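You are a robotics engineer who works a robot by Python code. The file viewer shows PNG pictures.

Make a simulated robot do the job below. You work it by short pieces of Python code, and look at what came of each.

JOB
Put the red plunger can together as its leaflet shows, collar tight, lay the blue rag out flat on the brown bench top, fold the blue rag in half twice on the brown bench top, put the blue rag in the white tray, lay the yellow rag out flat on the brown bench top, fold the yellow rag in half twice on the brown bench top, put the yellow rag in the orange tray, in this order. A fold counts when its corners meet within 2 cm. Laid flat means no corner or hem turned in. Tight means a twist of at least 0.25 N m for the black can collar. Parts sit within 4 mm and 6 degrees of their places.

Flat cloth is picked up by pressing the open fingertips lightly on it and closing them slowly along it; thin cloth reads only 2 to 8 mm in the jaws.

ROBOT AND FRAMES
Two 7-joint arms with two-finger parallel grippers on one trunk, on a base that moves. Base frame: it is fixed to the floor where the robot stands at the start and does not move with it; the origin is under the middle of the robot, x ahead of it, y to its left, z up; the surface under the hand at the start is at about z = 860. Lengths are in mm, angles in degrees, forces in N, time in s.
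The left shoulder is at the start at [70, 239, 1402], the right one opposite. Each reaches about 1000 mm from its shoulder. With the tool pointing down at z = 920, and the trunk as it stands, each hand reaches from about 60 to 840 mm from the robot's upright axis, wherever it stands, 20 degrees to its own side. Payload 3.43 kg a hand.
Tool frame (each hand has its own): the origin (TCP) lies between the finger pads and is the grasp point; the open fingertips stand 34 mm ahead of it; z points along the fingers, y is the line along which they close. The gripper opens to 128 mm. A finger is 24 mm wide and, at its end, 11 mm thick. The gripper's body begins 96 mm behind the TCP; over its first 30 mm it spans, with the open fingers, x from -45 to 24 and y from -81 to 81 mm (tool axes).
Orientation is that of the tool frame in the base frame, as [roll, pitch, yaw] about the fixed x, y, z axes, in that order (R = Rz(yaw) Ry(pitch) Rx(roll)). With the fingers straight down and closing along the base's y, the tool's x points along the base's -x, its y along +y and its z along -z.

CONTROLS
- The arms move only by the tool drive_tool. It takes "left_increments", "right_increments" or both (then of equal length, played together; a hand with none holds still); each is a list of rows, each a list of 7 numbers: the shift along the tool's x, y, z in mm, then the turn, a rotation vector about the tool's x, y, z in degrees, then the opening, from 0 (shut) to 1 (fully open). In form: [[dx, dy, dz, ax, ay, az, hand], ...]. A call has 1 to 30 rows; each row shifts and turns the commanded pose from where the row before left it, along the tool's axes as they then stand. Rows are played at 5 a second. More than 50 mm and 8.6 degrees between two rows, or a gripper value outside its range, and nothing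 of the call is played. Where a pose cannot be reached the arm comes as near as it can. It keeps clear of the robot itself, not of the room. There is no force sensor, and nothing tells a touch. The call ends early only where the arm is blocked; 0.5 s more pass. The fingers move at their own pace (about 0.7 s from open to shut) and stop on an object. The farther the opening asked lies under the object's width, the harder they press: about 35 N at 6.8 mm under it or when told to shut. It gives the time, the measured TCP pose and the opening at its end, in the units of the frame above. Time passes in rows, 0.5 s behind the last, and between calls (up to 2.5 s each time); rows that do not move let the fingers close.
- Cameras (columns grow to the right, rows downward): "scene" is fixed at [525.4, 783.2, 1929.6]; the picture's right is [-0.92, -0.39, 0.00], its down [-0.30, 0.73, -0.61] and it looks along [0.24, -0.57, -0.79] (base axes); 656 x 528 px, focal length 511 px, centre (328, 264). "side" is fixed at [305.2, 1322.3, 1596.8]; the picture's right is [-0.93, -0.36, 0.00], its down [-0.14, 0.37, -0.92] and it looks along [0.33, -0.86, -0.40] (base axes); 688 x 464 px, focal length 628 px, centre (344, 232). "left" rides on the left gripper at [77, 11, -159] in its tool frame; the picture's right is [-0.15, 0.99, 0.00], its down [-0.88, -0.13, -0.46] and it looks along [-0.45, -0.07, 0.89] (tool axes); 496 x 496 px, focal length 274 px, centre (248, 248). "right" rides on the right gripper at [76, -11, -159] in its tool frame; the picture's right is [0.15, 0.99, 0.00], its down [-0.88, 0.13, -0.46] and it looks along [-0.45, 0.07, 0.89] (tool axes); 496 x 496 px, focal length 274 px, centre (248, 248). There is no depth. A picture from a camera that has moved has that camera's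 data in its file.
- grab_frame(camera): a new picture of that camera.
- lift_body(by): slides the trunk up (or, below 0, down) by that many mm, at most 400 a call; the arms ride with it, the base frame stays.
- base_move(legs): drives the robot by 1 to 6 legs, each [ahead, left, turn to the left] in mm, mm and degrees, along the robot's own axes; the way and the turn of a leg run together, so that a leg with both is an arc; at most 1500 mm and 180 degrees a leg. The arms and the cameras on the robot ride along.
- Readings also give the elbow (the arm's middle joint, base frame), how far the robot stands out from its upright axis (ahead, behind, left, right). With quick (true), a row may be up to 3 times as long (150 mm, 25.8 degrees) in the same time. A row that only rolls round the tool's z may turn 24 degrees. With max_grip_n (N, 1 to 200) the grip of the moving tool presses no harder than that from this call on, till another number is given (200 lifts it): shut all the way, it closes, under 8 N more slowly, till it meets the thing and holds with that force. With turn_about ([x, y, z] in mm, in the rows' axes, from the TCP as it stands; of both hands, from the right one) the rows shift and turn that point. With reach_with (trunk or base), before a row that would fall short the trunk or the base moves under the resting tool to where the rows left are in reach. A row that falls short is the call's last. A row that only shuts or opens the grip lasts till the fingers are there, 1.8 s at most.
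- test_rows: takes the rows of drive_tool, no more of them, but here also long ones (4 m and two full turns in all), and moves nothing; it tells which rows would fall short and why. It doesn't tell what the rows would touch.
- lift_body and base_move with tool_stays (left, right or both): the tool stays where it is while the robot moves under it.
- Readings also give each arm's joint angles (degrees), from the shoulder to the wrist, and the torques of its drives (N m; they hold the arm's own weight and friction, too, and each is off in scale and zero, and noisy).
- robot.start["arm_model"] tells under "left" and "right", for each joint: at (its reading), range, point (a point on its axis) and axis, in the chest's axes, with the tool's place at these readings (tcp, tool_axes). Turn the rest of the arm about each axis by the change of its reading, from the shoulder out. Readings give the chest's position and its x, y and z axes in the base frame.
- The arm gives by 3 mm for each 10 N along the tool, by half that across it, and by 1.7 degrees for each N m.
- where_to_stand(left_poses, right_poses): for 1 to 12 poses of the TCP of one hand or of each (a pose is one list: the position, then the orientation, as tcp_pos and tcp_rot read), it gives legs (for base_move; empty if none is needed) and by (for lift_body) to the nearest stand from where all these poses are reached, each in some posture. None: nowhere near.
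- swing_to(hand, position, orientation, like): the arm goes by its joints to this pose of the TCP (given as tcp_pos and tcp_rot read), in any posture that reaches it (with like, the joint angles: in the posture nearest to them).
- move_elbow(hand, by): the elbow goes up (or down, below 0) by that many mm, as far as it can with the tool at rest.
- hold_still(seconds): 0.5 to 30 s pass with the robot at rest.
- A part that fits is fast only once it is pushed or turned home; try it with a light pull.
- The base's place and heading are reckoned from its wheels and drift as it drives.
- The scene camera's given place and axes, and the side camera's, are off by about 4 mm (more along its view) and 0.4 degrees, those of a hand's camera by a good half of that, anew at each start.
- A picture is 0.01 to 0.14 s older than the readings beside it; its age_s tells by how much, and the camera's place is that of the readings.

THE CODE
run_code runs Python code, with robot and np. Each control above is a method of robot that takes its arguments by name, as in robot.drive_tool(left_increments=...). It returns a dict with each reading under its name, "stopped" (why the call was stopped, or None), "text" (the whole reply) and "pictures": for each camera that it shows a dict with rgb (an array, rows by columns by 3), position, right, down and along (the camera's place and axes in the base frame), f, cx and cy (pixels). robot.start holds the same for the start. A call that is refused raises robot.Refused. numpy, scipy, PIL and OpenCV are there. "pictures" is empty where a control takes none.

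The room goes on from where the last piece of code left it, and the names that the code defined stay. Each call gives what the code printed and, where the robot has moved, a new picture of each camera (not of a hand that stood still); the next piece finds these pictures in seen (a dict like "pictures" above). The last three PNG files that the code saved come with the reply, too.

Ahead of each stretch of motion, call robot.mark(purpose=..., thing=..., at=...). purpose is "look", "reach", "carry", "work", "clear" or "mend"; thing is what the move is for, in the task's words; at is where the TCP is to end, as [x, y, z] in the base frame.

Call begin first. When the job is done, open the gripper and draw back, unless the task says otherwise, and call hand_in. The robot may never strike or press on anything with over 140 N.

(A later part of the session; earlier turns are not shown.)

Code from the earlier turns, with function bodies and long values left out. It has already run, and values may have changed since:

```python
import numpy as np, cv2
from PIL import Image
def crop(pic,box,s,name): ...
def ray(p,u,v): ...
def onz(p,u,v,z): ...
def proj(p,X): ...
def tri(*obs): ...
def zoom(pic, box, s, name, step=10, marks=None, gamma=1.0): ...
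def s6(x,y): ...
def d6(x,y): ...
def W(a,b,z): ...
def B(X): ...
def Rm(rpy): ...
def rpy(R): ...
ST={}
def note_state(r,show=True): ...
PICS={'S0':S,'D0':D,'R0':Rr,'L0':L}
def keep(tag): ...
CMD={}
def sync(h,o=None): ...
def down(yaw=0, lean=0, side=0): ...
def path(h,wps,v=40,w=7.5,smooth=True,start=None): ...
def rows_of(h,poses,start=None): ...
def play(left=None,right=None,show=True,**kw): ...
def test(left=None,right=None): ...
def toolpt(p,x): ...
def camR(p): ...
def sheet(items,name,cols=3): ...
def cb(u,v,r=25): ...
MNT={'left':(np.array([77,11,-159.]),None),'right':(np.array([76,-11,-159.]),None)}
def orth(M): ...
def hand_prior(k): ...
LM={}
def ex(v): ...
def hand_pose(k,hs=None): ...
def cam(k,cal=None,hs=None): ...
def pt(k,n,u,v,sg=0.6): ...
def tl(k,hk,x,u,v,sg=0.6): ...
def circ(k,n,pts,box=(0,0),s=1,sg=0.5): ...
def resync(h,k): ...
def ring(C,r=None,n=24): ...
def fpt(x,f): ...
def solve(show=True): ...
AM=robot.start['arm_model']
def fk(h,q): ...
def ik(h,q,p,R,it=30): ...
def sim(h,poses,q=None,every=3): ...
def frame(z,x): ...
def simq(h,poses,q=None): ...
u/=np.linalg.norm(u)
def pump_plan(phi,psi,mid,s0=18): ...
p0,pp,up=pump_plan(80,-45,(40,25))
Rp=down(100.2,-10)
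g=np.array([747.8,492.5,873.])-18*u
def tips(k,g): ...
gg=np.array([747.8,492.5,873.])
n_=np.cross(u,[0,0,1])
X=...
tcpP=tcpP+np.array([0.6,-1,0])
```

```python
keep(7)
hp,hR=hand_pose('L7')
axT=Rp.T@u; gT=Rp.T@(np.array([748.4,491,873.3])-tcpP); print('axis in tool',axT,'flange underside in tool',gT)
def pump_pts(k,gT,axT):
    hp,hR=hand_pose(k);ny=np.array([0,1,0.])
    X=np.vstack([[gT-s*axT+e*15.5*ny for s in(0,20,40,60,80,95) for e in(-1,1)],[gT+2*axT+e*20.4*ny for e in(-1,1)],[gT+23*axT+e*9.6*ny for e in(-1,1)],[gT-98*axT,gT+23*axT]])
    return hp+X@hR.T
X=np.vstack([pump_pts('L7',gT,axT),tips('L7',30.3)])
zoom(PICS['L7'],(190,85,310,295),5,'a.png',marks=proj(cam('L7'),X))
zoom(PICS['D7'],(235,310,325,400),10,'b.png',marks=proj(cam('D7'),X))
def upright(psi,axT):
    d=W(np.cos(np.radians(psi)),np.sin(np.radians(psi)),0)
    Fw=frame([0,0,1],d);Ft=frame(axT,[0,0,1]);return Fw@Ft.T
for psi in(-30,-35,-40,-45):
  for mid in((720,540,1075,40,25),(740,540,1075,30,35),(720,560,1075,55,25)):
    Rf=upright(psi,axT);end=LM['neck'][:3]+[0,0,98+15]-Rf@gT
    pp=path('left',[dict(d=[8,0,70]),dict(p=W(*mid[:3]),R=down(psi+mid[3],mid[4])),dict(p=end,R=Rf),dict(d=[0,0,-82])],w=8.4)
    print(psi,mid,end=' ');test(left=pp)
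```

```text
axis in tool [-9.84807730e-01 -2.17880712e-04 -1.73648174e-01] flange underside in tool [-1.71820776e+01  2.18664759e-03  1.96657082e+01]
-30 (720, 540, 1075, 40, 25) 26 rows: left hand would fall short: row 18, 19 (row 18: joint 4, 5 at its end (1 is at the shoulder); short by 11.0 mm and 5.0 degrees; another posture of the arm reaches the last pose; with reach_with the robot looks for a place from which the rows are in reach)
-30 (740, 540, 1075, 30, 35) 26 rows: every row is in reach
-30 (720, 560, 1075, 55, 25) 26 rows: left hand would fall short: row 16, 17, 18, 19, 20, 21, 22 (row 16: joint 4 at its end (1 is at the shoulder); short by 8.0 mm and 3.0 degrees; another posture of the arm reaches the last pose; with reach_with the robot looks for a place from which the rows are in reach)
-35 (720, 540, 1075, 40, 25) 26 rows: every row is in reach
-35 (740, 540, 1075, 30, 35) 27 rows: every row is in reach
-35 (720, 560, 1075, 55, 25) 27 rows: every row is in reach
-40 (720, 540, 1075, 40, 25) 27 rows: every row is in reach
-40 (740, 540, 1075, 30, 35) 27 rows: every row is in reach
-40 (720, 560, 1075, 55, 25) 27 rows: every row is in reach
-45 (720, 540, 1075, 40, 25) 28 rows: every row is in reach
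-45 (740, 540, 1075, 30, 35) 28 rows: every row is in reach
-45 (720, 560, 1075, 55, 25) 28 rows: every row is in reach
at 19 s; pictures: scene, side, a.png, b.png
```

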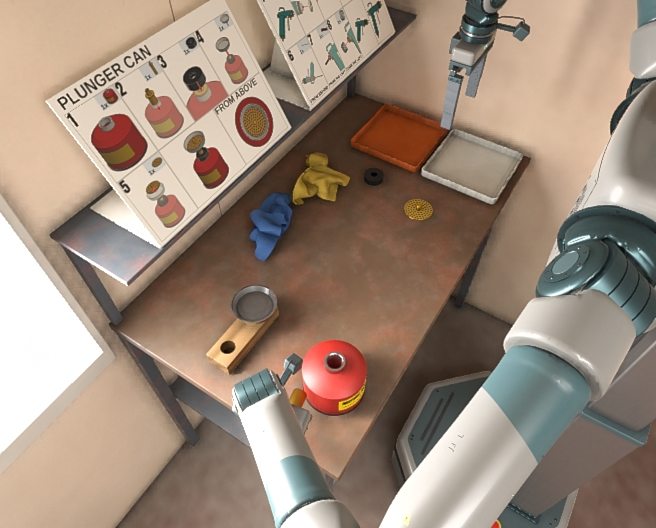

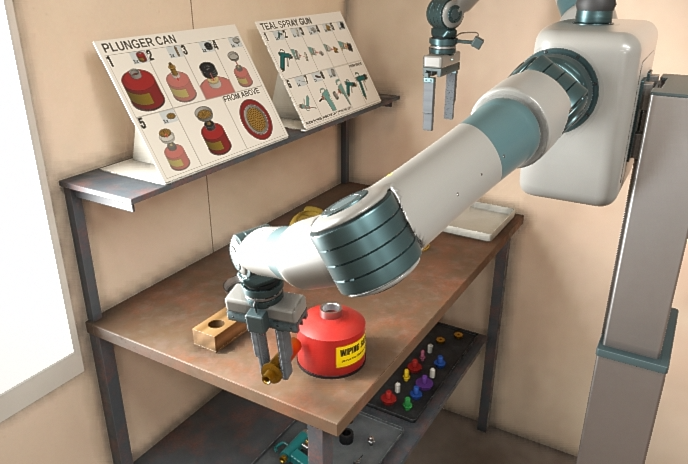

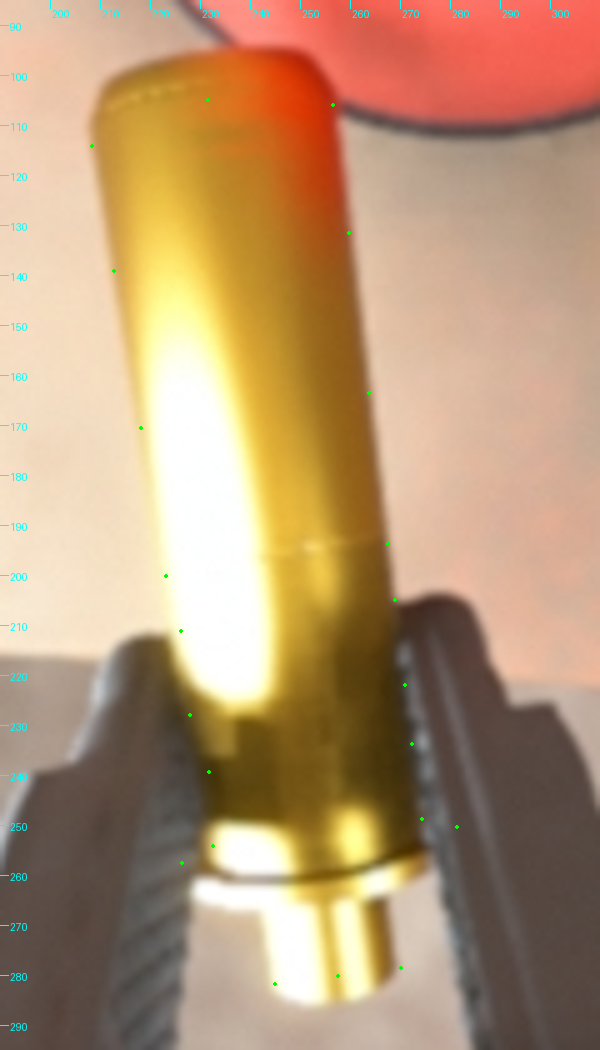

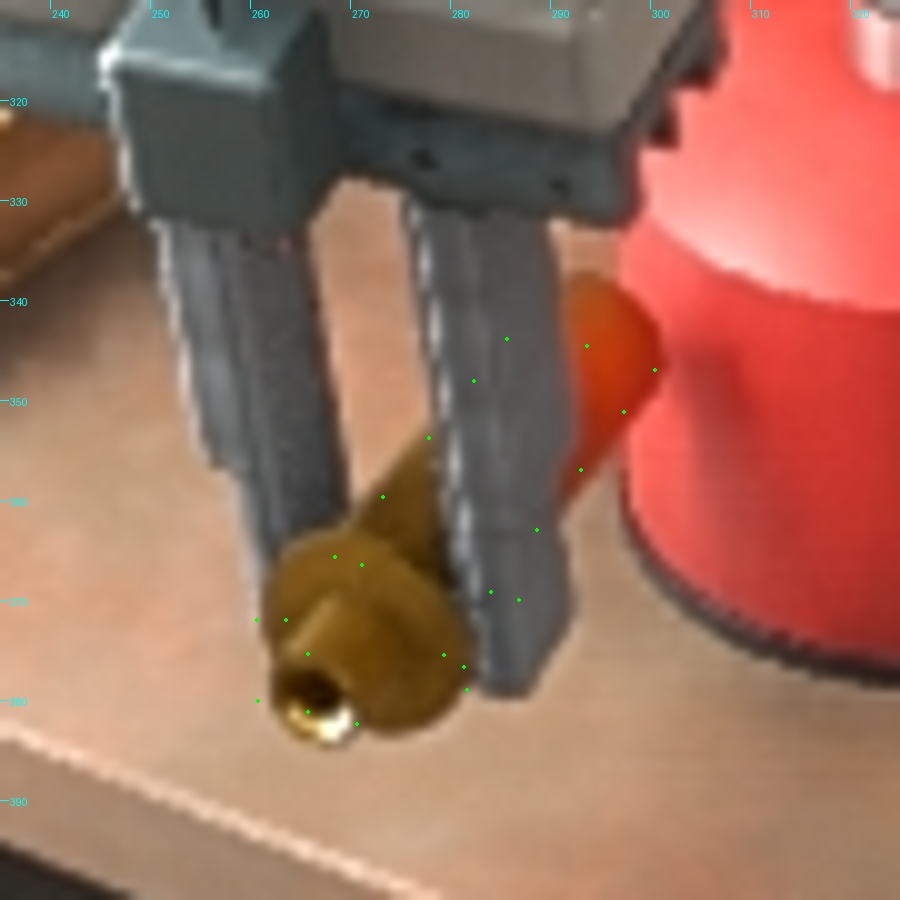

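```python
Rf=upright(-40,axT);end=LM['neck'][:3]+[0,0,101+14]-Rf@gT
robot.mark(purpose='carry',thing='brass pump into the can neck',at=(end-[0,0,80]).round().tolist())
pp=path('left',[dict(d=[8,0,70],v=30),dict(p=W(720,540,1080),R=down(0,25)),dict(p=end+[0,0,6],R=Rf),dict(p=end,n=1)],w=8.0)
r=play(left=pp)
```

```text
t 27.5 stopped None
  left [686.2, 350.0, 1079.7] bench [ 619.   458.5 1079.7] [179.5, 80.3, 130.3] gap 30.4 q [-51.1, 63.2, 7.9, 130.8, -160.1, -11.2, -156.6] elb [ 174.  765. 1258.]
  right [629.8, -249.3, 1248.1] bench [ 662.3 -141.9 1248.1] [-179.8, 0.0, 170.4] gap 128.0 q [-30.7, 140.1, 26.0, 132.4, 115.4, -52.8, 58.7] elb [ 494. -362. 1674.]
  err left [0.5 0.4 0.1] [-0.12 -0.29  0.29] tq [0.82, 15.46, 9.6, 7.19, 0.04, -1.66, -0.16]
at 27 s; pictures: scene, left, side
```

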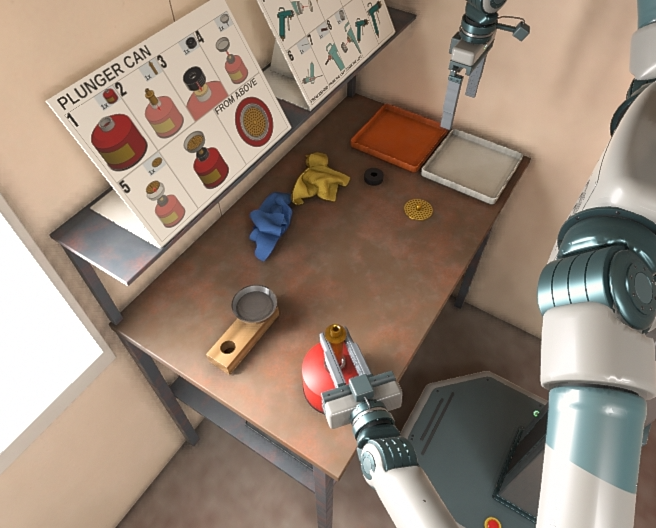

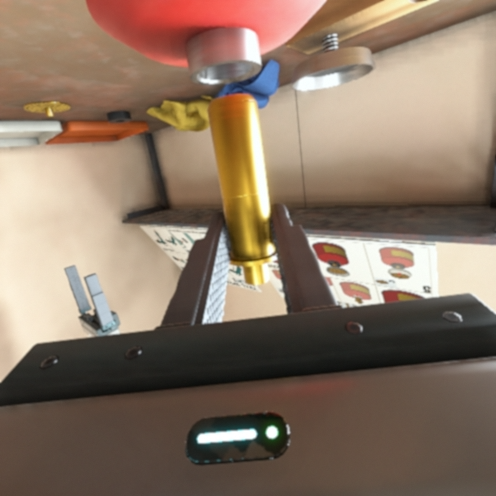

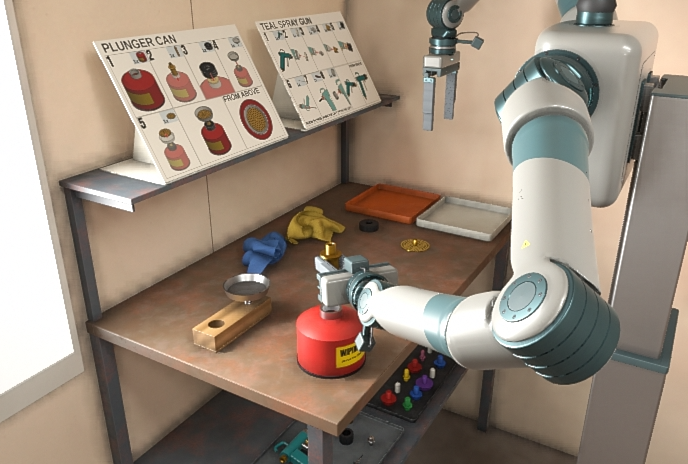

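```python
keep(8)
X=np.vstack([pump_pts('L8',gT,axT),tips('L8',30.3),ring(LM['neck']),ring(LM['neck']-[0,0,15,0])])
zoom(PICS['L8'],(175,15,300,140),8,'a.png',marks=proj(cam('L8'),X))
im1=zoom(PICS['S8'],(305,310,370,385),10,None,marks=proj(cam('S8'),np.vstack([pump_pts('L8',gT,axT),ring(LM['neck'])])))
im2=zoom(PICS['D8'],(305,235,360,325),9,None,marks=proj(cam('D8'),np.vstack([pump_pts('L8',gT,axT),ring(LM['neck'])])))
o=Image.new('RGB',(1150,810));o.paste(im1,(0,0));o.paste(im2,(650,0));o.save('b.png')
Image.fromarray(PICS['L8']['rgb'][20:110,280:390][::-1,::-1]).resize((990,810),Image.BICUBIC).save('c.png')
hp,hR=hand_pose('L8');print(hp,CMD['left'][0],hp+hR@(gT-101*axT),hR@axT)
```

```text
[ 686.54154334  350.79507286 1079.91734206] [ 685.62795352  349.71868607 1079.6259154 ] [701.49730729 333.69624233 992.51779324] [-0.00415178  0.00193859  0.9999895 ]
at 27 s; pictures: a.png, b.png, c.png
```

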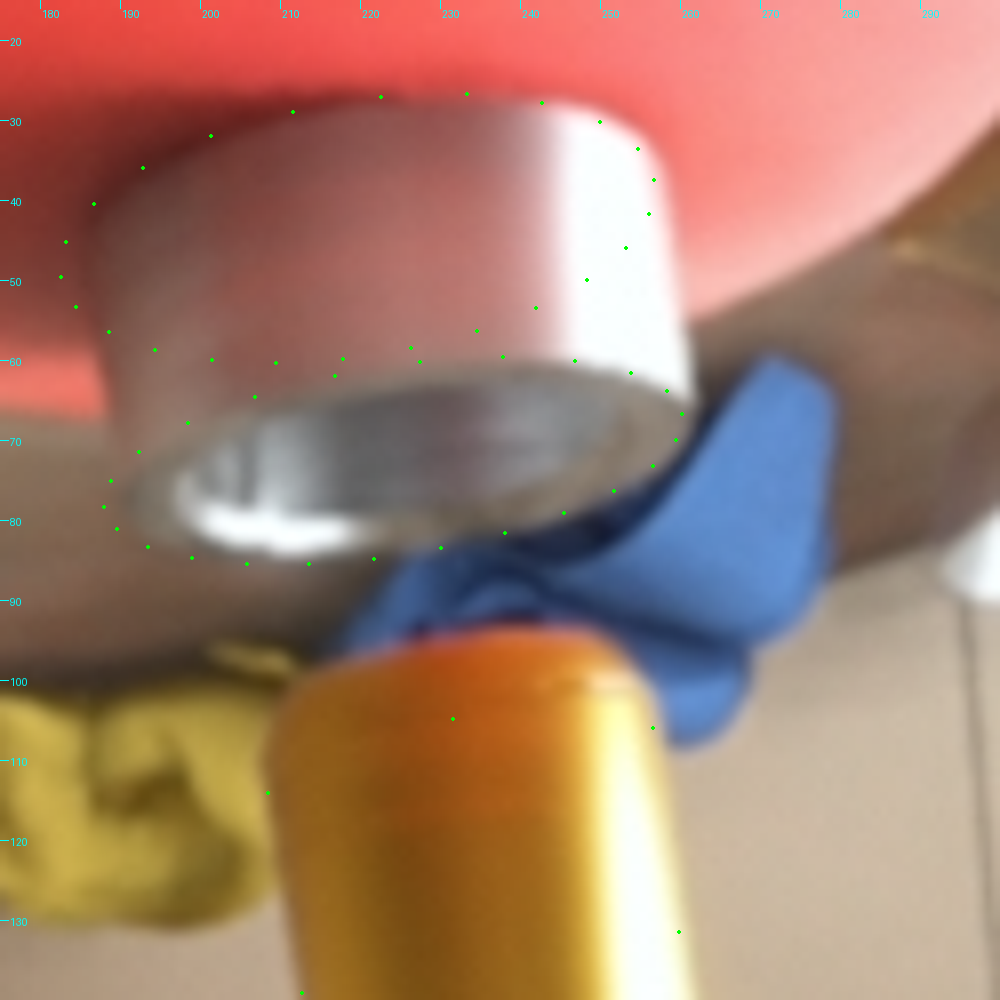

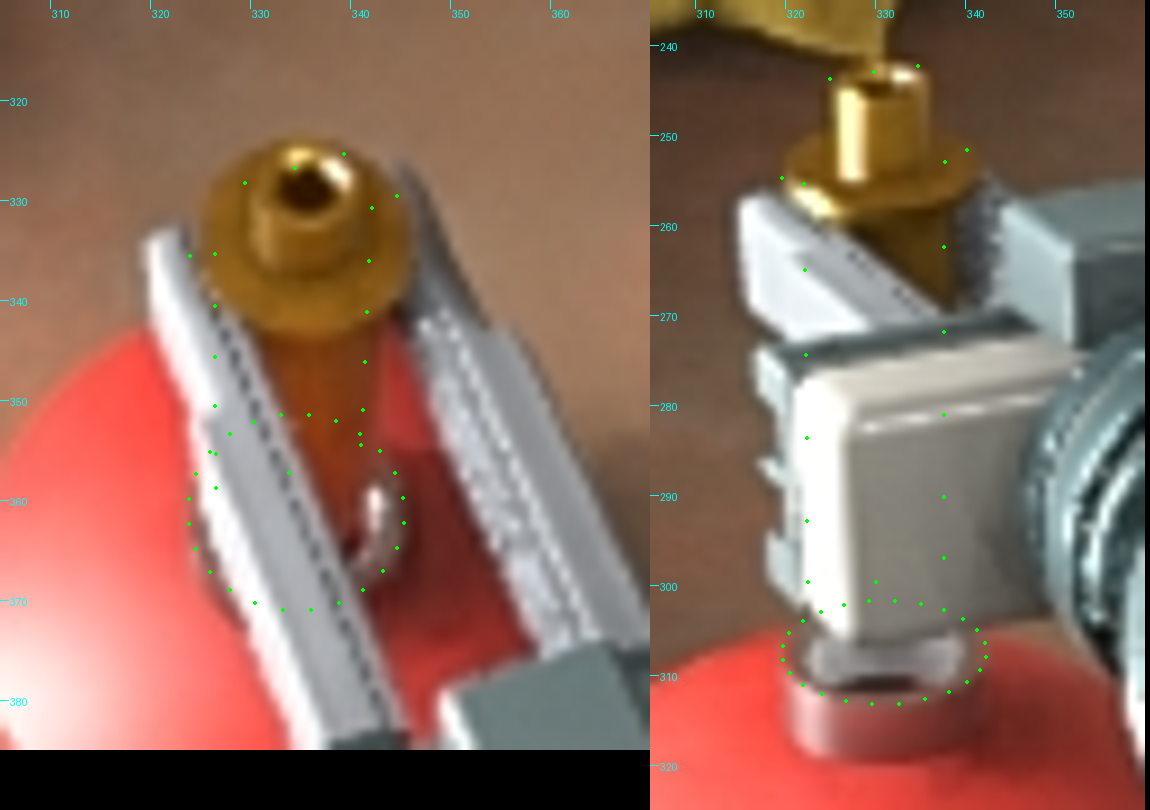

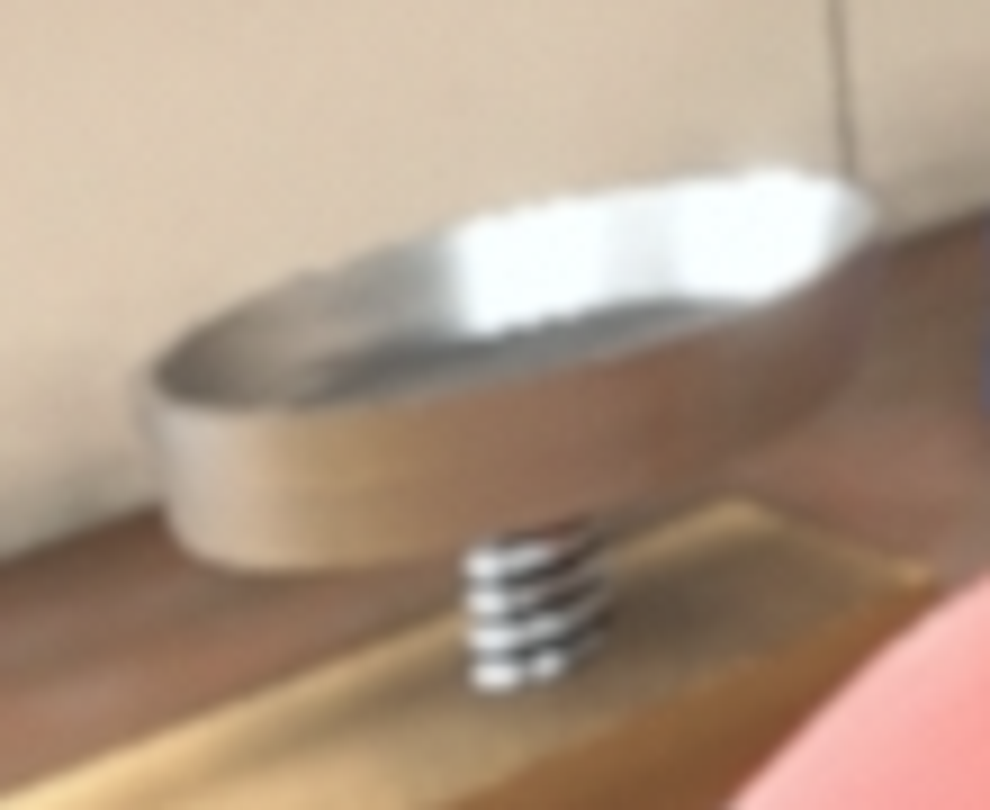

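```python
t1=tri((cam('S8'),335.6,328.6),(cam('D8'),330.7,243.7));t2=tri((cam('S8'),335.4,333.8),(cam('D8'),330.9,253.8));t0=tri((cam('S8'),*s6(838,549)[1:]),(cam('D8'),*d6(906,283)[1:]))
print(t1,t2,t0)
r=play(left=path('left',[dict(d=[0,-0.6,-9],n=1),dict(d=[0,0,-16],v=6),dict(d=[0,0,-56],v=14)]))
```

```text
(array([ 697.9,  337. , 1117. ]), [0.3, 0.3]) (array([ 698.4,  335.6, 1095.5]), [0.1, 0.1]) (array([699.5, 334.2, 979.6]), [0.1, 0.1])
t 29.8 stopped None
  left [686.2, 347.6, 999.8] bench [619.4 456.1 999.8] [179.5, 80.5, 130.0] gap 30.4 q [-39.4, 59.2, -8.0, 119.4, -164.3, -17.5, -158.8] elb [ 182.  748. 1206.]
  right [631.5, -249.8, 1247.5] bench [ 664.1 -142.1 1247.5] [-179.9, 0.0, 170.4] gap 128.0 q [-30.6, 140.1, 26.0, 132.4, 115.4, -52.8, 58.7] elb [ 494. -362. 1674.]
  err left [ 0.8 -1.4  1.2] [-0.25 -0.44 -0.01] tq [-0.73, 17.69, 7.88, 5.96, 0.02, -1.08, -0.14]
at 30 s; pictures: scene, left, side
```

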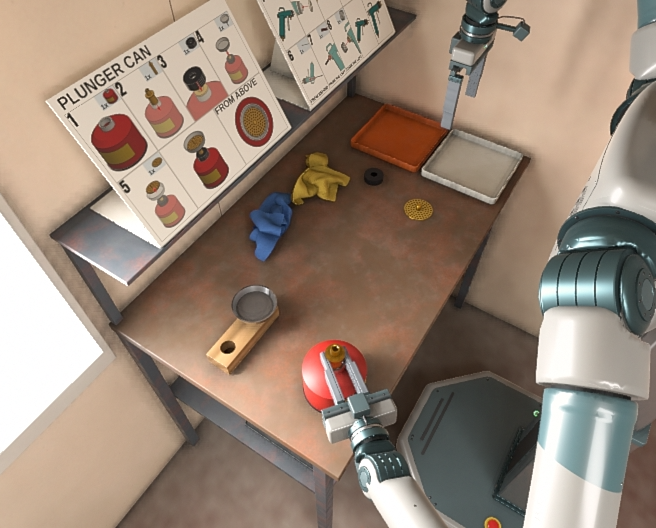

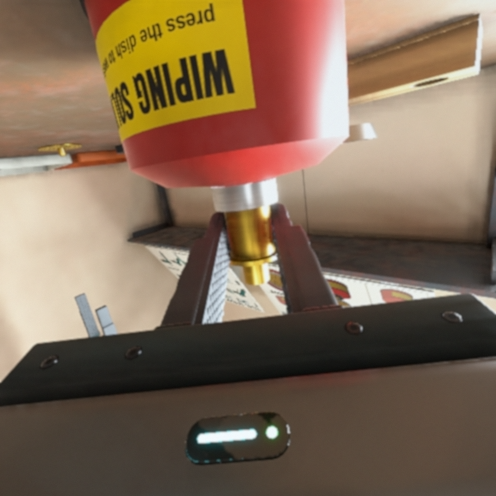

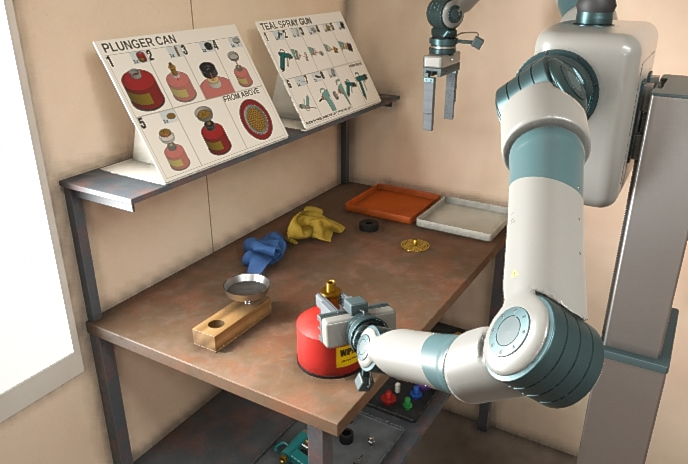

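```python
resync('right','R2')
co=LM['collar'][:3].copy();nk=LM['neck'][:3].copy()
pr=path('right',[dict(p=[co[0],co[1],965],R=down(20),o=.65),dict(p=[co[0],co[1],895]),dict(p=[co[0]-10,co[1]+20,1000]),dict(p=[nk[0],nk[1]-60,1085],R=down(160)),dict(p=[nk[0],nk[1],1010])],w=8.4)
sim('right',pr,every=4);test(right=pr)
zl=CMD['left'][1][:,2]
pl=path('left',[dict(o=.55,n=2),dict(d=-zl*60,v=30),dict(d=-zl*60+np.array([0,0,35]),v=30)])
test(left=pl)
```

```text
0 tcp [ 673. -146. 1234.] q [-34. 140.  26. 130. 114. -52.  57.] elb [ 505. -362. 1667.] wr [ 674. -146. 1470.] e 0.0
4 tcp [ 761. -164. 1121.] q [-54. 143.  28. 115. 106. -46.  46.] elb [ 592. -349. 1583.] wr [ 762. -164. 1357.] e 0.0
7 tcp [ 827. -178. 1036.] q [-65. 146.  28.  98. 110. -41.  30.] elb [ 634. -328. 1529.] wr [ 830. -188. 1291.] e 24.9
8 tcp [ 849. -182. 1007.] q [-65. 146.  27.  93. 114. -39.  24.] elb [ 634. -328. 1529.] wr [ 853. -212. 1299.] e 71.6
9 tcp [ 871. -187.  979.] q [-65. 146.  26.  87. 118. -37.  17.] elb [ 634. -328. 1528.] wr [ 874. -236. 1309.] e 119.8
10 tcp [ 882. -189.  948.] q [-65. 146.  25.  84. 121. -34.  13.] elb [ 634. -329. 1528.] wr [ 884. -254. 1313.] e 164.0
11 tcp [ 882. -189.  912.] q [-65. 146.  23.  83. 121. -31.  13.] elb [ 634. -330. 1527.] wr [ 884. -265. 1310.] e 204.3
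12 tcp [ 880. -186.  912.] q [-65. 146.  23.  83. 120. -31.  14.] elb [ 634. -330. 1527.] wr [ 882. -262. 1309.] e 203.4
13 tcp [ 876. -180.  948.] q [-65. 146.  25.  85. 118. -34.  16.] elb [ 634. -329. 1528.] wr [ 878. -245. 1310.] e 161.6
14 tcp [ 871. -174.  982.] q [-65. 146.  27.  88. 116. -38.  18.] elb [ 634. -328. 1529.] wr [ 874. -227. 1312.] e 121.3
15 tcp [ 863. -155. 1002.] q [-65. 146.  30.  91. 113. -40.  19.] elb [ 635. -327. 1530.] wr [ 865. -203. 1316.] e 101.5
16 tcp [ 849. -122. 1008.] q [-65. 146.  33.  95. 108. -42.  18.] elb [ 635. -326. 1531.] wr [ 853. -176. 1320.] e 104.2
17 tcp [ 836.  -89. 1012.] q [-65. 146.  36.  98. 103. -43.  17.] elb [ 635. -324. 1532.] wr [ 841. -151. 1327.] e 110.8
18 tcp [ 823.  -57. 1018.] q [-65. 146.  39. 101. 100. -45.  16.] elb [ 636. -323. 1533.] wr [ 829. -128. 1336.] e 120.7
19 tcp [ 810.  -24. 1022.] q [-65. 146.  42. 104.  97. -46.  14.] elb [ 636. -322. 1535.] wr [ 818. -108. 1346.] e 133.5
20 tcp [ 797.    9. 1028.] q [-65. 146.  45. 107.  95. -48.  11.] elb [ 636. -321. 1536.] wr [ 807.  -90. 1358.] e 149.0
21 tcp [ 784.   41. 1032.] q [-65. 146.  48. 109.  93. -50.   9.] elb [ 636. -320. 1537.] wr [ 796.  -74. 1369.] e 166.6
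22 tcp [ 770.   74. 1038.] q [-65. 146.  51. 111.  91. -51.   6.] elb [ 636. -320. 1539.] wr [ 786.  -61. 1381.] e 186.2
23 tcp [ 757.  107. 1042.] q [-65. 146.  53. 112.  90. -53.   3.] elb [ 636. -319. 1540.] wr [ 776.  -49. 1393.] e 207.6
24 tcp [ 744.  139. 1048.] q [-65. 146.  56. 114.  89. -54.  -1.] elb [ 636. -318. 1541.] wr [ 768.  -38. 1404.] e 230.4
25 tcp [ 731.  172. 1052.] q [-65. 146.  58. 115.  88. -55.  -4.] elb [ 636. -317. 1542.] wr [ 759.  -30. 1415.] e 254.5
26 tcp [ 718.  205. 1058.] q [-65. 146.  61. 116.  88. -56.  -8.] elb [ 636. -317. 1544.] wr [ 751.  -22. 1426.] e 279.9
27 tcp [ 705.  238. 1062.] q [-65. 146.  63. 117.  87. -57. -11.] elb [ 636. -316. 1545.] wr [ 744.  -15. 1436.] e 306.2
28 tcp [ 692.  270. 1068.] q [-65. 146.  65. 118.  87. -58. -15.] elb [ 635. -316. 1546.] wr [ 737.  -10. 1446.] e 333.5
29 tcp [ 678.  303. 1072.] q [-65. 146.  67. 119.  87. -59. -19.] elb [ 635. -316. 1547.] wr [ 731.   -5. 1455.] e 361.6
30 tcp [ 665.  336. 1078.] q [-65. 146.  68. 120.  86. -60. -23.] elb [ 635. -315. 1548.] wr [ 725.   -0. 1464.] e 390.5
31 tcp [ 652.  368. 1082.] q [-65. 146.  70. 120.  86. -60. -26.] elb [ 635. -315. 1549.] wr [ 720.    3. 1472.] e 420.0
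32 tcp [ 644.  394. 1072.] q [-65. 146.  70. 121.  84. -60. -26.] elb [ 635. -315. 1549.] wr [ 717.    4. 1472.] e 451.2
33 tcp [ 641.  414. 1048.] q [-65. 146.  69. 122.  80. -59. -22.] elb [ 635. -315. 1548.] wr [ 715.    2. 1464.] e 484.1
34 tcp [ 637.  434. 1022.] q [-65. 146.  68. 122.  77. -59. -17.] elb [ 635. -315. 1547.] wr [7.130e+02 1.000e+00 1.456e+03] e 517.6
35 tcp [ 636.  444. 1010.] q [-65. 146.  67. 123.  75. -59. -15.] elb [ 635. -316. 1547.] wr [ 712.    0. 1453.] e 534.6
36 rows: right hand would fall short: row 4, 5, 6, 7, 8, 9, 10, 11, 12, 13, 14, 15, 16, 17, 18 (row 4: joint 1, 2 at its end (1 is at the shoulder); short by 5.0 mm and 0.0 degrees; no clear posture reaches the last pose from here; it does with the base 71.0 mm ahead and 71.0 to the left; it does with the tool turned by [13.0, -7.0, 0.0] degrees about the base axes; with reach_with the robot looks for a place from which the rows are in reach)
8 rows: left hand would fall short: row 7, 8 (row 7: joint 1, 5 at its end (1 is at the shoulder); short by 21.0 mm and 0.0 degrees; another posture of the arm reaches the last pose; with reach_with the robot looks for a place from which the rows are in reach)
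at 30 s; pictures: scene, side
```

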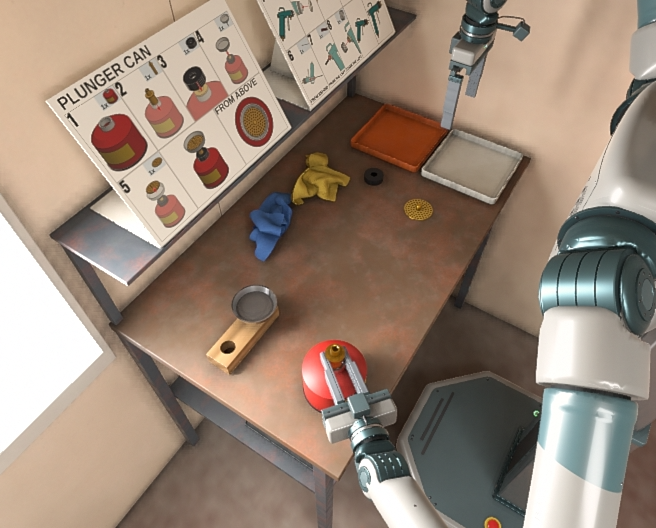

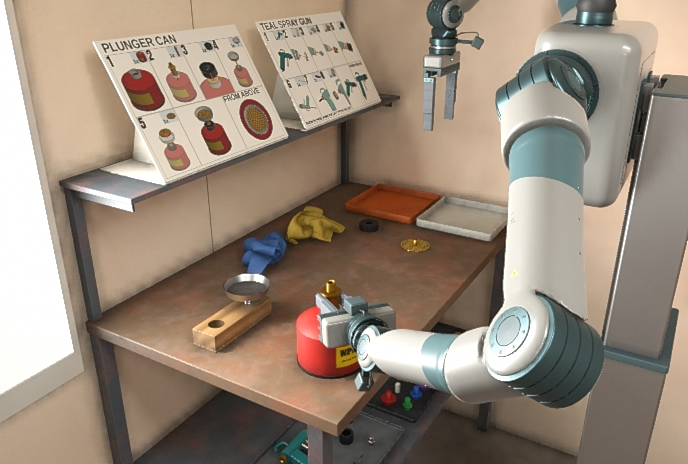

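```python
def postures(h,p,R,n=60,seed=0):
    rs=np.random.RandomState(seed);rg=np.array(AM[h]['range']);out=[]
    for i in range(n):
        q,e=ik(h,rg[:,0]+(rg[:,1]-rg[:,0])*(0.1+0.8*rs.rand(7)),np.array(p,float),R,it=60)
        if e<1 and not any(np.abs(q-o).max()<15 for o in out): out.append(q)
    out.sort(key=lambda q:-np.minimum(q-rg[:,0],rg[:,1]-q).min())
    for q in out[:10]: print(q.round(),'margin',np.minimum(q-rg[:,0],rg[:,1]-q).min().round(),'elb',B(fk(h,q)[2][3]).round())
    return out
print('collar');postures('right',[co[0],co[1],965],down(0))
print('can');postures('right',[nk[0],nk[1],1010],down(90))
print('left pan');postures('left',[931,252,1020],down(0));
```

```text
collar
[ 71.  43. -90.  81.  78. -75.  39.] margin 40.0 elb [ 610. -368. 1293.]
[  78.   42. -102.   81.  -96.   69. -140.] margin 32.0 elb [ 622. -366. 1324.]
[  88.   40. -120.   81.   94.  -59.   40.] margin 27.0 elb [ 640. -352. 1372.]
[  90.   38. -124.   81.  -84.   57. -140.] margin 23.0 elb [ 645. -346. 1383.]
[  49.   37.  -50.   81. -123.   96. -150.] margin 19.0 elb [ 578. -336. 1184.]
[ 47.  35. -45.  81.  54. -98.  29.] margin 17.0 elb [ 575. -328. 1171.]
[  40.   27.  -27.   81. -141.  108. -160.] margin 7.0 elb [ 566. -280. 1123.]
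[  40.   26.  -26.   81.   38. -108.   19.] margin 7.0 elb [ 566. -276. 1120.]
[  41.   -9.   29.   81.  -27. -113.  -29.] margin 2.0 elb [ 593.  -47. 1098.]
[ 91. -21. 125.  81.  83.  55. 123.] margin 2.0 elb [ 704.   28. 1388.]
can
left pan
[  86.   39. -106.   88.  -93.   71. -130.] margin 41.0 elb [ 647.  625. 1366.]
[ 75.  40. -89.  88.  79. -81.  49.] margin 34.0 elb [ 634.  630. 1314.]
[  93.   37. -119.   88.   94.  -63.   50.] margin 28.0 elb [ 657.  612. 1405.]
[  96.   36. -123.   88.  -84.   60. -130.] margin 24.0 elb [ 661.  605. 1420.]
[ 59.  37. -62.  88.  66. -96.  44.] margin 19.0 elb [ 614.  614. 1232.]
[  52.   33.  -48.   88. -123.  105. -141.] margin 10.0 elb [ 604.  590. 1188.]
[  46.   28.  -37.   88.   48. -112.   34.] margin 3.0 elb [ 596.  560. 1153.]
[ 106.   26. -146.   88.  -67.   44. -136.] margin 1.0 elb [ 680.  552. 1487.]
[  45.   26.  -33.   88. -136.  114. -149.] margin 1.0 elb [ 594.  548. 1141.]
[ 46. -22.  36.  88. 136. 114. 144.] margin 1.0 elb [ 606.  236. 1140.]
at 30 s; pictures: none, as the robot has not moved
```

```python
c0=list(ST['chest position'])
for sh in(110,150):
    ST['chest position']=list(np.array(c0)+W(0,sh,0))
    print('shift',sh)
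    q,e=ik('right',[71,43,-90,81,78,-75,-121],np.array([co[0],co[1],965]),down(160));print(q.round(),e,B(fk('right',q)[2][3]).round())
    st=(np.array([co[0],co[1],965]),down(160),.6)
    pr=path('right',[dict(p=[co[0],co[1],895]),dict(p=[co[0]-30,co[1]+30,1000]),dict(p=[nk[0],nk[1]-60,1085],R=down(260)),dict(p=[nk[0],nk[1],1010])],w=8.4,start=st)
    sim('right',pr,q,every=5)
ST['chest position']=c0
for yaw in(-20,0):
  for mid in([0,0,75],):
    pl=path('left',[dict(o=.55,n=2),dict(d=-zl*45+np.array([0,0,40]),v=30),dict(p=W(670,540,1110),R=down(-25,50)),dict(p=W(780,520,1130),R=down(yaw),o=.9)],w=8.2)
    test(left=pl)
```

```text
shift 110
[  71.   50.  -89.   74.   82.  -73. -135.] 0.19345615820680817 [ 578. -296. 1302.]
0 tcp [ 882. -189.  948.] q [  69.   49.  -90.   72.   81.  -72. -136.] elb [ 580. -292. 1294.] wr [ 882. -189. 1184.] e 0.0
5 tcp [ 841. -146. 1003.] q [  73.   54.  -90.   90.   80.  -77. -127.] elb [ 560. -316. 1321.] wr [ 841. -146. 1239.] e 0.0
10 tcp [ 774.   37. 1031.] q [  76.   43.  -92.  110.   76.  -82. -129.] elb [ 618. -259. 1319.] wr [ 774.   37. 1267.] e 0.0
15 tcp [ 706.  220. 1060.] q [  79.   21.  -94.  115.   77.  -87. -136.] elb [ 696. -117. 1319.] wr [ 706.  220. 1296.] e 0.0
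20 tcp [ 644.  394. 1072.] q [  80.   -3.  -95.  104.   79.  -88. -153.] elb [ 713.   64. 1325.] wr [ 644.  394. 1308.] e 0.0
23 tcp [ 636.  444. 1010.] q [  75.  -10.  -99.   94.   74.  -85. -154.] elb [ 695.  113. 1286.] wr [ 636.  444. 1246.] e 0.2
shift 150
[  71.   51.  -89.   70.   83.  -73. -141.] 0.016884132002337352 [ 570. -264. 1305.]
0 tcp [ 882. -189.  948.] q [  69.   50.  -89.   68.   83.  -71. -141.] elb [ 572. -260. 1297.] wr [ 882. -189. 1184.] e 0.0
5 tcp [ 841. -146. 1003.] q [  73.   56.  -90.   87.   81.  -76. -132.] elb [ 546. -288. 1325.] wr [ 841. -146. 1239.] e 0.0
10 tcp [ 774.   37. 1031.] q [  76.   48.  -92.  110.   77.  -82. -133.] elb [ 596. -245. 1324.] wr [ 774.   37. 1267.] e 0.0
15 tcp [ 706.  220. 1060.] q [  79.   27.  -94.  118.   77.  -87. -139.] elb [ 681. -116. 1322.] wr [ 706.  220. 1296.] e 0.0
20 tcp [ 644.  394. 1072.] q [  80.    2.  -95.  110.   79.  -88. -152.] elb [ 716.   64. 1324.] wr [ 644.  394. 1308.] e 0.0
23 tcp [ 636.  444. 1010.] q [  75.   -4.  -99.  101.   73.  -85. -153.] elb [ 702.  114. 1284.] wr [ 635.  444. 1246.] e 0.2
18 rows: every row is in reach
18 rows: every row is in reach
at 30 s; pictures: scene, side
```

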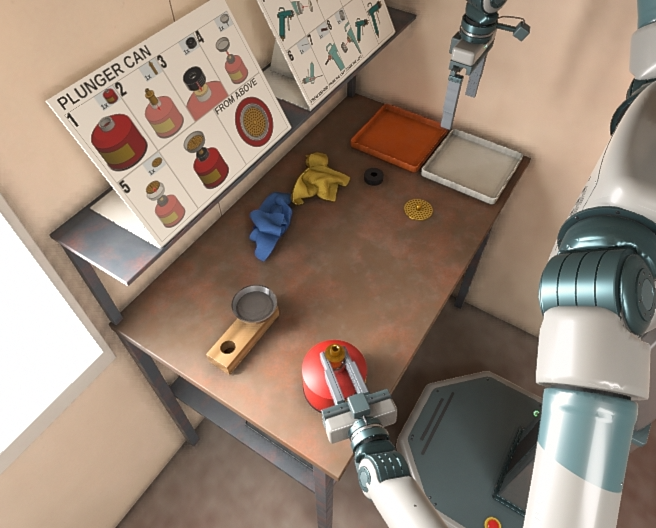

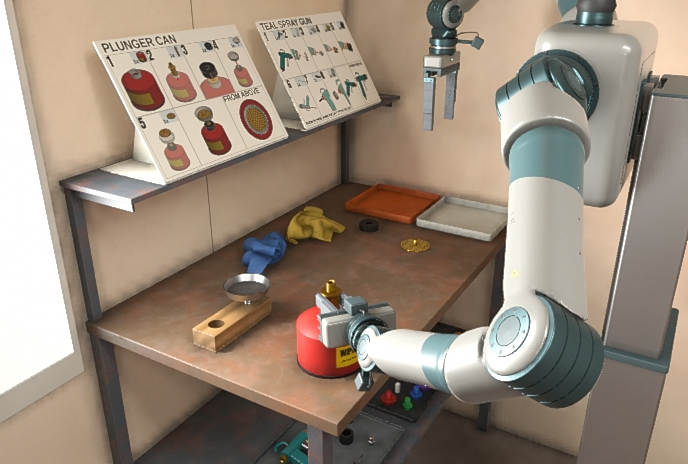

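```python
robot.mark(purpose='clear',thing='brass pump',at=W(780,540,1130).round().tolist())
p_,R_,_=CMD['left']
pl=[(p_,R_,.5),(p_,R_,.5)]+path('left',[dict(d=-zl*45+np.array([0,0,40]),v=30),dict(p=W(670,550,1110),R=down(-25,50)),dict(p=W(780,540,1130),R=down(-10),o=1.0)],w=8.2,start=(p_,R_,.5))
r=play(left=pl)
robot.mark(purpose='reach',thing='black can collar',at=[839,-332,895])
r=note_state(robot.base_move(legs=[[0,110,0]]));print(r['robot x, y, heading'])
```

```text
t 34.4 stopped None
  left [858.9, 404.0, 1130.7] bench [ 780.4  540.2 1130.7] [-179.9, 0.2, 160.4] gap 128.0 q [-54.4, 127.3, 32.4, 108.8, -77.1, 57.7, -148.2] elb [ 534.  709. 1539.]
  right [630.1, -248.6, 1248.2] bench [ 662.5 -141.2 1248.2] [-179.8, 0.0, 170.4] gap 128.0 q [-30.6, 140.1, 25.7, 132.9, 114.9, -52.4, 59.2] elb [ 491. -364. 1682.]
  err left [0.4 0.2 0.7] [-0.13 -0.18 -0.1 ] tq [13.89, 13.01, 11.76, -1.87, -0.09, -0.23, -0.22]
t 36.5 stopped None
  left [875.6, 511.4, 1131.7] bench [ 779.2  648.9 1131.7] [180.0, 0.2, 160.3] gap 128.0 q [-54.4, 127.3, 32.4, 108.8, -77.2, 57.7, -148.2] elb [ 537.  819. 1544.]
  right [647.0, -143.3, 1247.3] bench [ 661.8  -34.5 1247.3] [180.0, -0.2, 170.2] gap 128.0 q [-30.7, 140.1, 25.7, 132.8, 114.9, -52.4, 59.2] elb [ 492. -254. 1680.]
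[262.3, 209.1, -9.8]
at 36 s; pictures: scene, right, left, side
```

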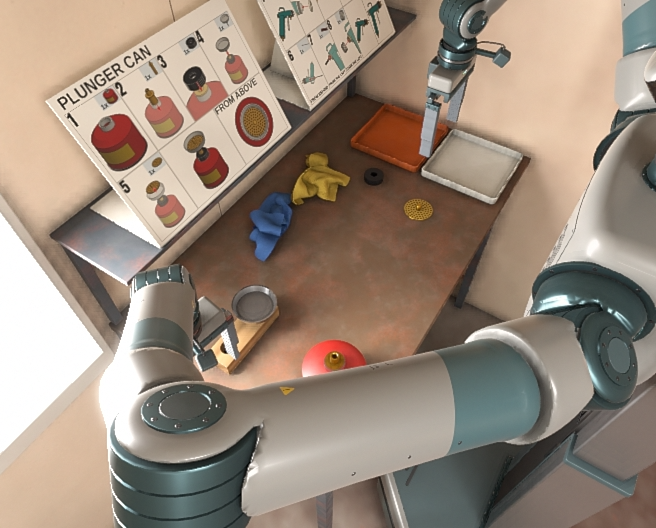

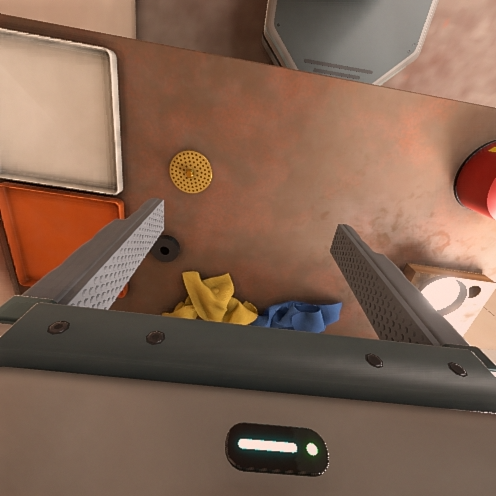

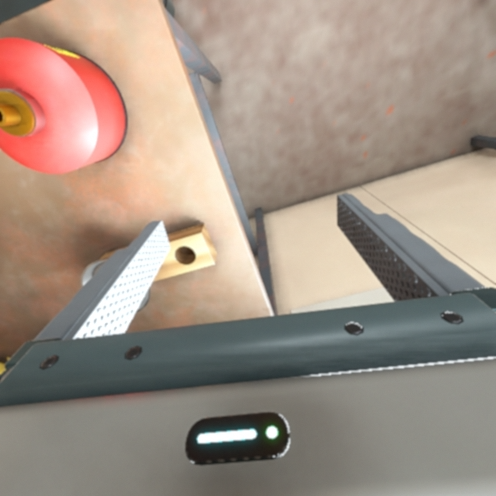

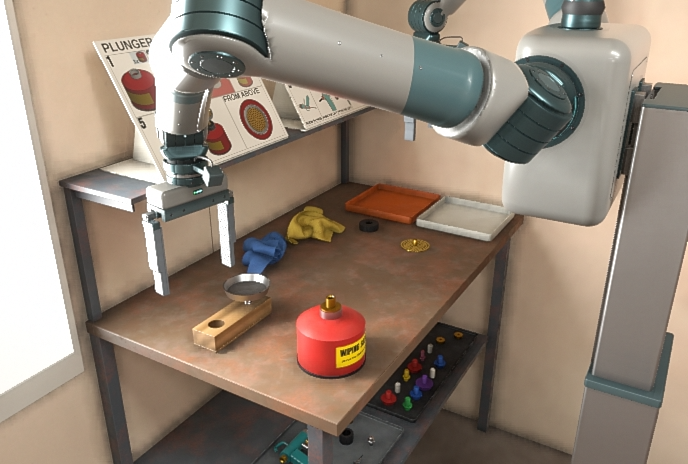

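```python
keep(9);PICS['L9']['noread']=True;PICS['R9']['noread']=True
print('screen',onz(cam('R9'),191.2,171.8,LM['screen'][2]),LM['screen'])
X=np.vstack([ring(LM['screen']),ring(LM['collar']),ring(LM['shoulder']),ring(LM['pan'])])
zoom(PICS['R9'],(140,140,240,270),6,'a.png',marks=proj(cam('R9'),X))
zoom(PICS['L9'],(0,25,230,290),4,'b.png',marks=proj(cam('L9'),np.vstack([ring(LM['neck']),ring(LM['shoulder']),[LM['b1'],LM['b2']]])))
def swing_sim(h,q1,n=10):
    q0=np.array(ST[h+'_joint angles'])
    for t in np.linspace(0,1,n+1):
        p,R,pts,_=fk(h,q0+(q1-q0)*t);print('tcp',B(p).round(),'cam',B(p+R@MNT[h][0]).round(),'wr',B(pts[5]).round(),'elb',B(pts[3]).round())
tp=W(840,-180,1010)
qT,e=ik('right',[73,54,-90,90,80,-77,-127],tp,down(155));print(qT.round(),e);swing_sim('right',qT)
```

```text
screen [ 675.62970149 -257.91124741  859.8147588 ] [ 677.47835208 -259.56420815  859.8147588    41.67637318]
[  73.   56.  -89.   88.   81.  -77. -122.] 0.001579112965226521
tcp [ 659.  -36. 1248.] cam [ 583.  -47. 1407.] wr [ 659.  -37. 1484.] elb [ 492. -257. 1678.]
tcp [ 684. -126. 1269.] cam [ 593. -143. 1420.] wr [ 659. -125. 1504.] elb [ 424. -307. 1665.]
tcp [ 688. -208. 1272.] cam [ 589. -235. 1416.] wr [ 647. -209. 1504.] elb [ 366. -350. 1630.]
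tcp [ 680. -273. 1251.] cam [ 581. -314. 1391.] wr [ 631. -280. 1481.] elb [ 324. -383. 1579.]
tcp [ 673. -313. 1209.] cam [ 582. -374. 1348.] wr [ 622. -330. 1439.] elb [ 302. -406. 1518.]
tcp [ 676. -327. 1156.] cam [ 601. -409. 1293.] wr [ 628. -357. 1385.] elb [ 303. -418. 1453.]
tcp [ 691. -316. 1100.] cam [ 642. -416. 1237.] wr [ 652. -358. 1329.] elb [ 326. -420. 1394.]
tcp [ 718. -286. 1052.] cam [ 703. -395. 1191.] wr [ 691. -336. 1282.] elb [ 368. -411. 1348.]
tcp [ 753. -247. 1019.] cam [ 776. -348. 1163.] wr [ 740. -294. 1250.] elb [ 424. -393. 1319.]
tcp [ 794. -209. 1004.] cam [ 850. -280. 1156.] wr [ 791. -240. 1238.] elb [ 486. -366. 1312.]
tcp [ 840. -180. 1010.] cam [ 914. -202. 1169.] wr [ 840. -180. 1246.] elb [ 548. -330. 1327.]
at 36 s; pictures: a.png, b.png
```

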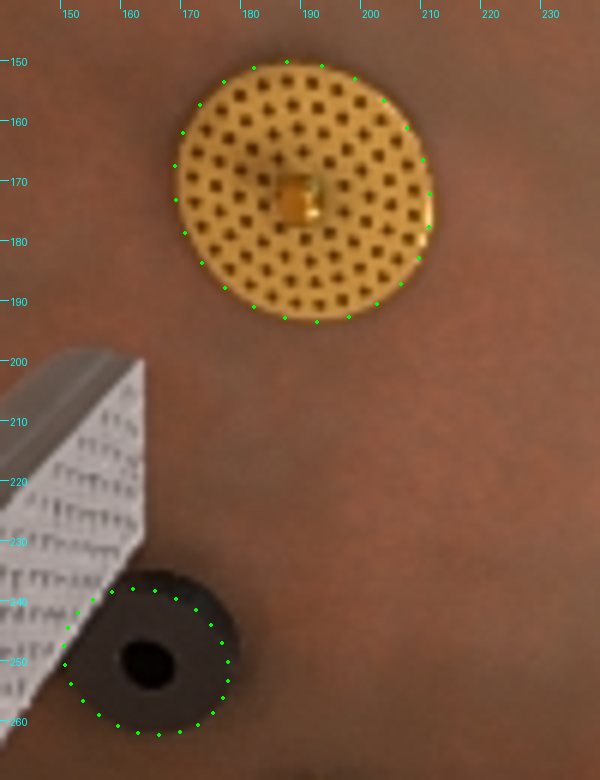

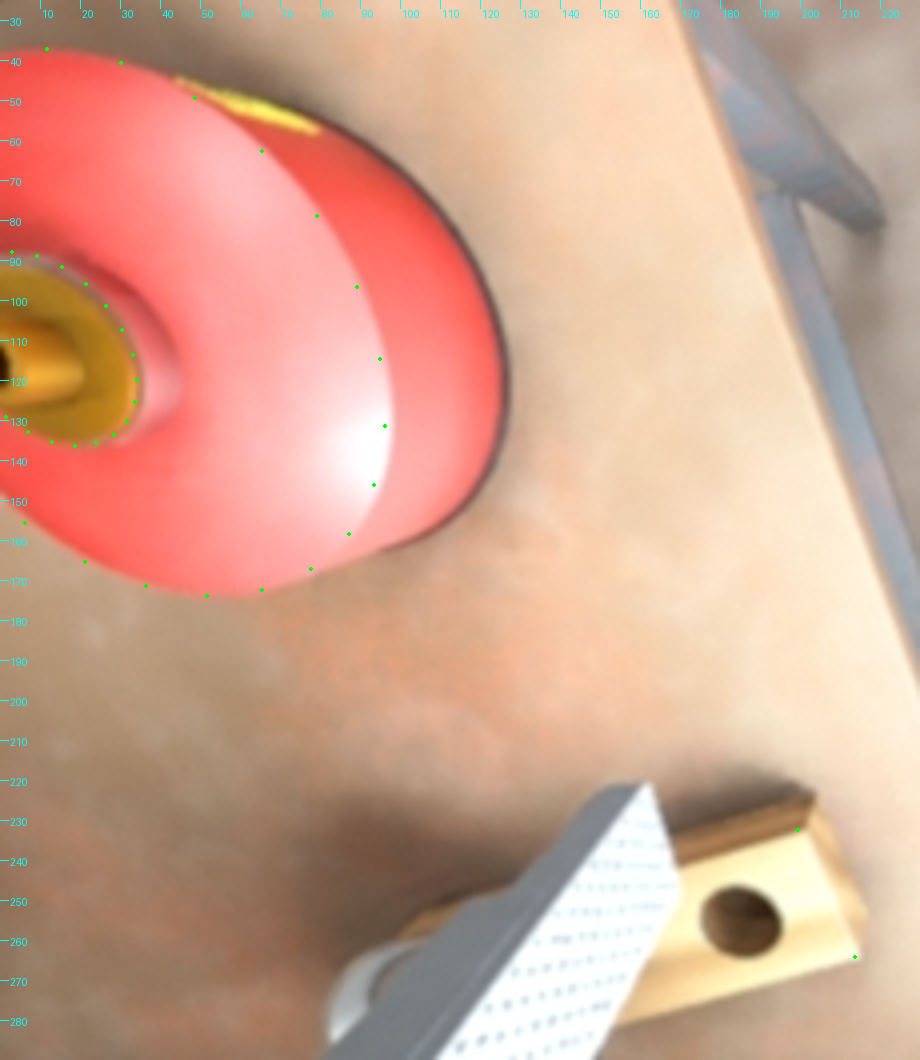

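```python
tp=np.array([co[0]-8,co[1],985])
qT,e=ik('right',[71,50,-89,74,82,-73,-70],tp,down(95));print(qT.round(),e);swing_sim('right',qT,5)
r=note_state(robot.swing_to(hand='right',position=tp.tolist(),orientation=rpy(down(95)).tolist(),like=qT.round(1).tolist()))
CMD['right']=[tp,down(95),1.0]
```

```text
[ 72.  52. -89.  78.  82. -75. -68.] 0.0011659122648433001
tcp [ 659.  -36. 1248.] cam [ 583.  -47. 1407.] wr [ 659.  -37. 1484.] elb [ 492. -257. 1678.]
tcp [ 699. -217. 1272.] cam [ 593. -229. 1414.] wr [ 653. -220. 1504.] elb [ 366. -353. 1624.]
tcp [ 688. -333. 1202.] cam [ 577. -366. 1336.] wr [ 631. -353. 1430.] elb [ 306. -409. 1504.]
tcp [ 709. -336. 1079.] cam [ 618. -409. 1212.] wr [ 665. -383. 1306.] elb [ 336. -418. 1376.]
tcp [ 777. -262.  990.] cam [ 736. -364. 1128.] wr [ 762. -312. 1220.] elb [ 442. -382. 1302.]
tcp [ 874. -190.  985.] cam [ 892. -265. 1144.] wr [ 874. -190. 1221.] elb [ 571. -308. 1314.]
t 42.8 stopped None
  left [876.9, 512.4, 1131.6] bench [ 780.3  650.1 1131.6] [180.0, 0.2, 160.3] gap 128.0 q [-54.4, 127.2, 32.3, 108.9, -77.4, 57.5, -148.0] elb [ 535.  819. 1542.]
  right [830.4, -332.6, 985.0] bench [ 873.9 -191.   985. ] [179.9, -0.2, -94.7] gap 128.0 q [69.6, 52.2, -85.1, 78.7, 79.6, -76.5, -68.0] elb [ 564. -307. 1308.]
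at 43 s; pictures: scene, right, side
```

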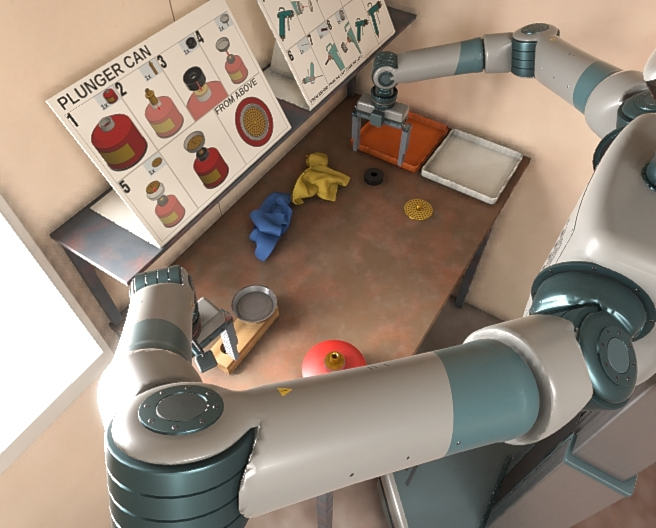

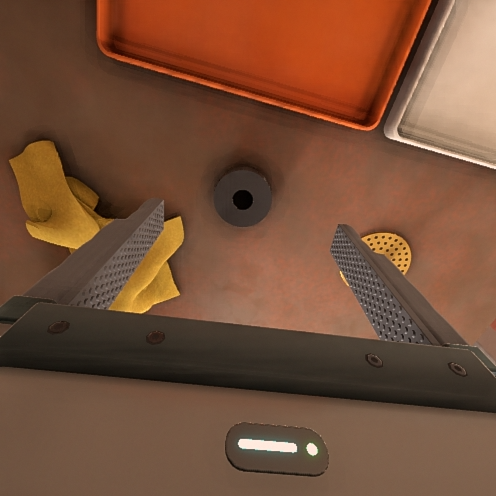

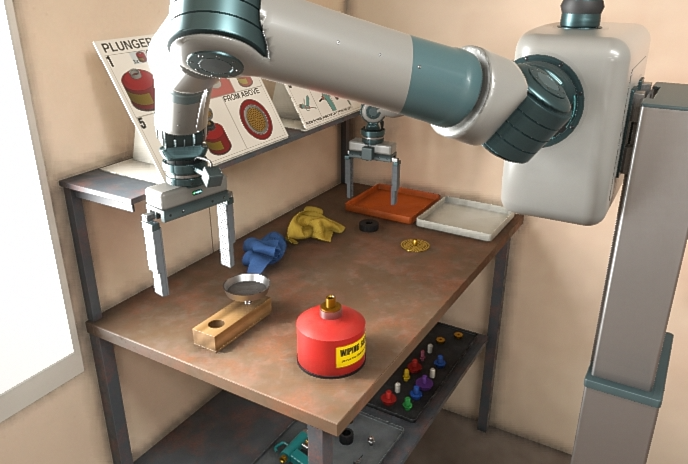

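```python
keep(10)
X=np.vstack([ring(LM['collar']),ring(LM['collar'],10),ring(LM['collar']-[0,0,19,0])])
zoom(PICS['R10'],(200,155,285,240),11,'a.png',marks=proj(cam('R10'),X),gamma=.6)
im1=zoom(PICS['S10'],(340,135,420,195),9,None,marks=proj(cam('S10'),np.vstack([ring(LM['collar'],n=8),tips('R10',128)])),gamma=.7)
im2=zoom(PICS['D10'],(335,185,415,240),9,None,marks=proj(cam('D10'),np.vstack([ring(LM['collar'],n=8),tips('R10',128)])),gamma=.7)
o=Image.new('RGB',(720,1040));o.paste(im1,(0,0));o.paste(im2,(0,540));o.save('b.png')
print(hand_pose('R10')[0],CMD['right'][0])
```

```text
[ 831.1216997  -332.16403729  985.26971664] [ 830.97727092 -332.15262847  985.        ]
at 43 s; pictures: a.png, b.png
```

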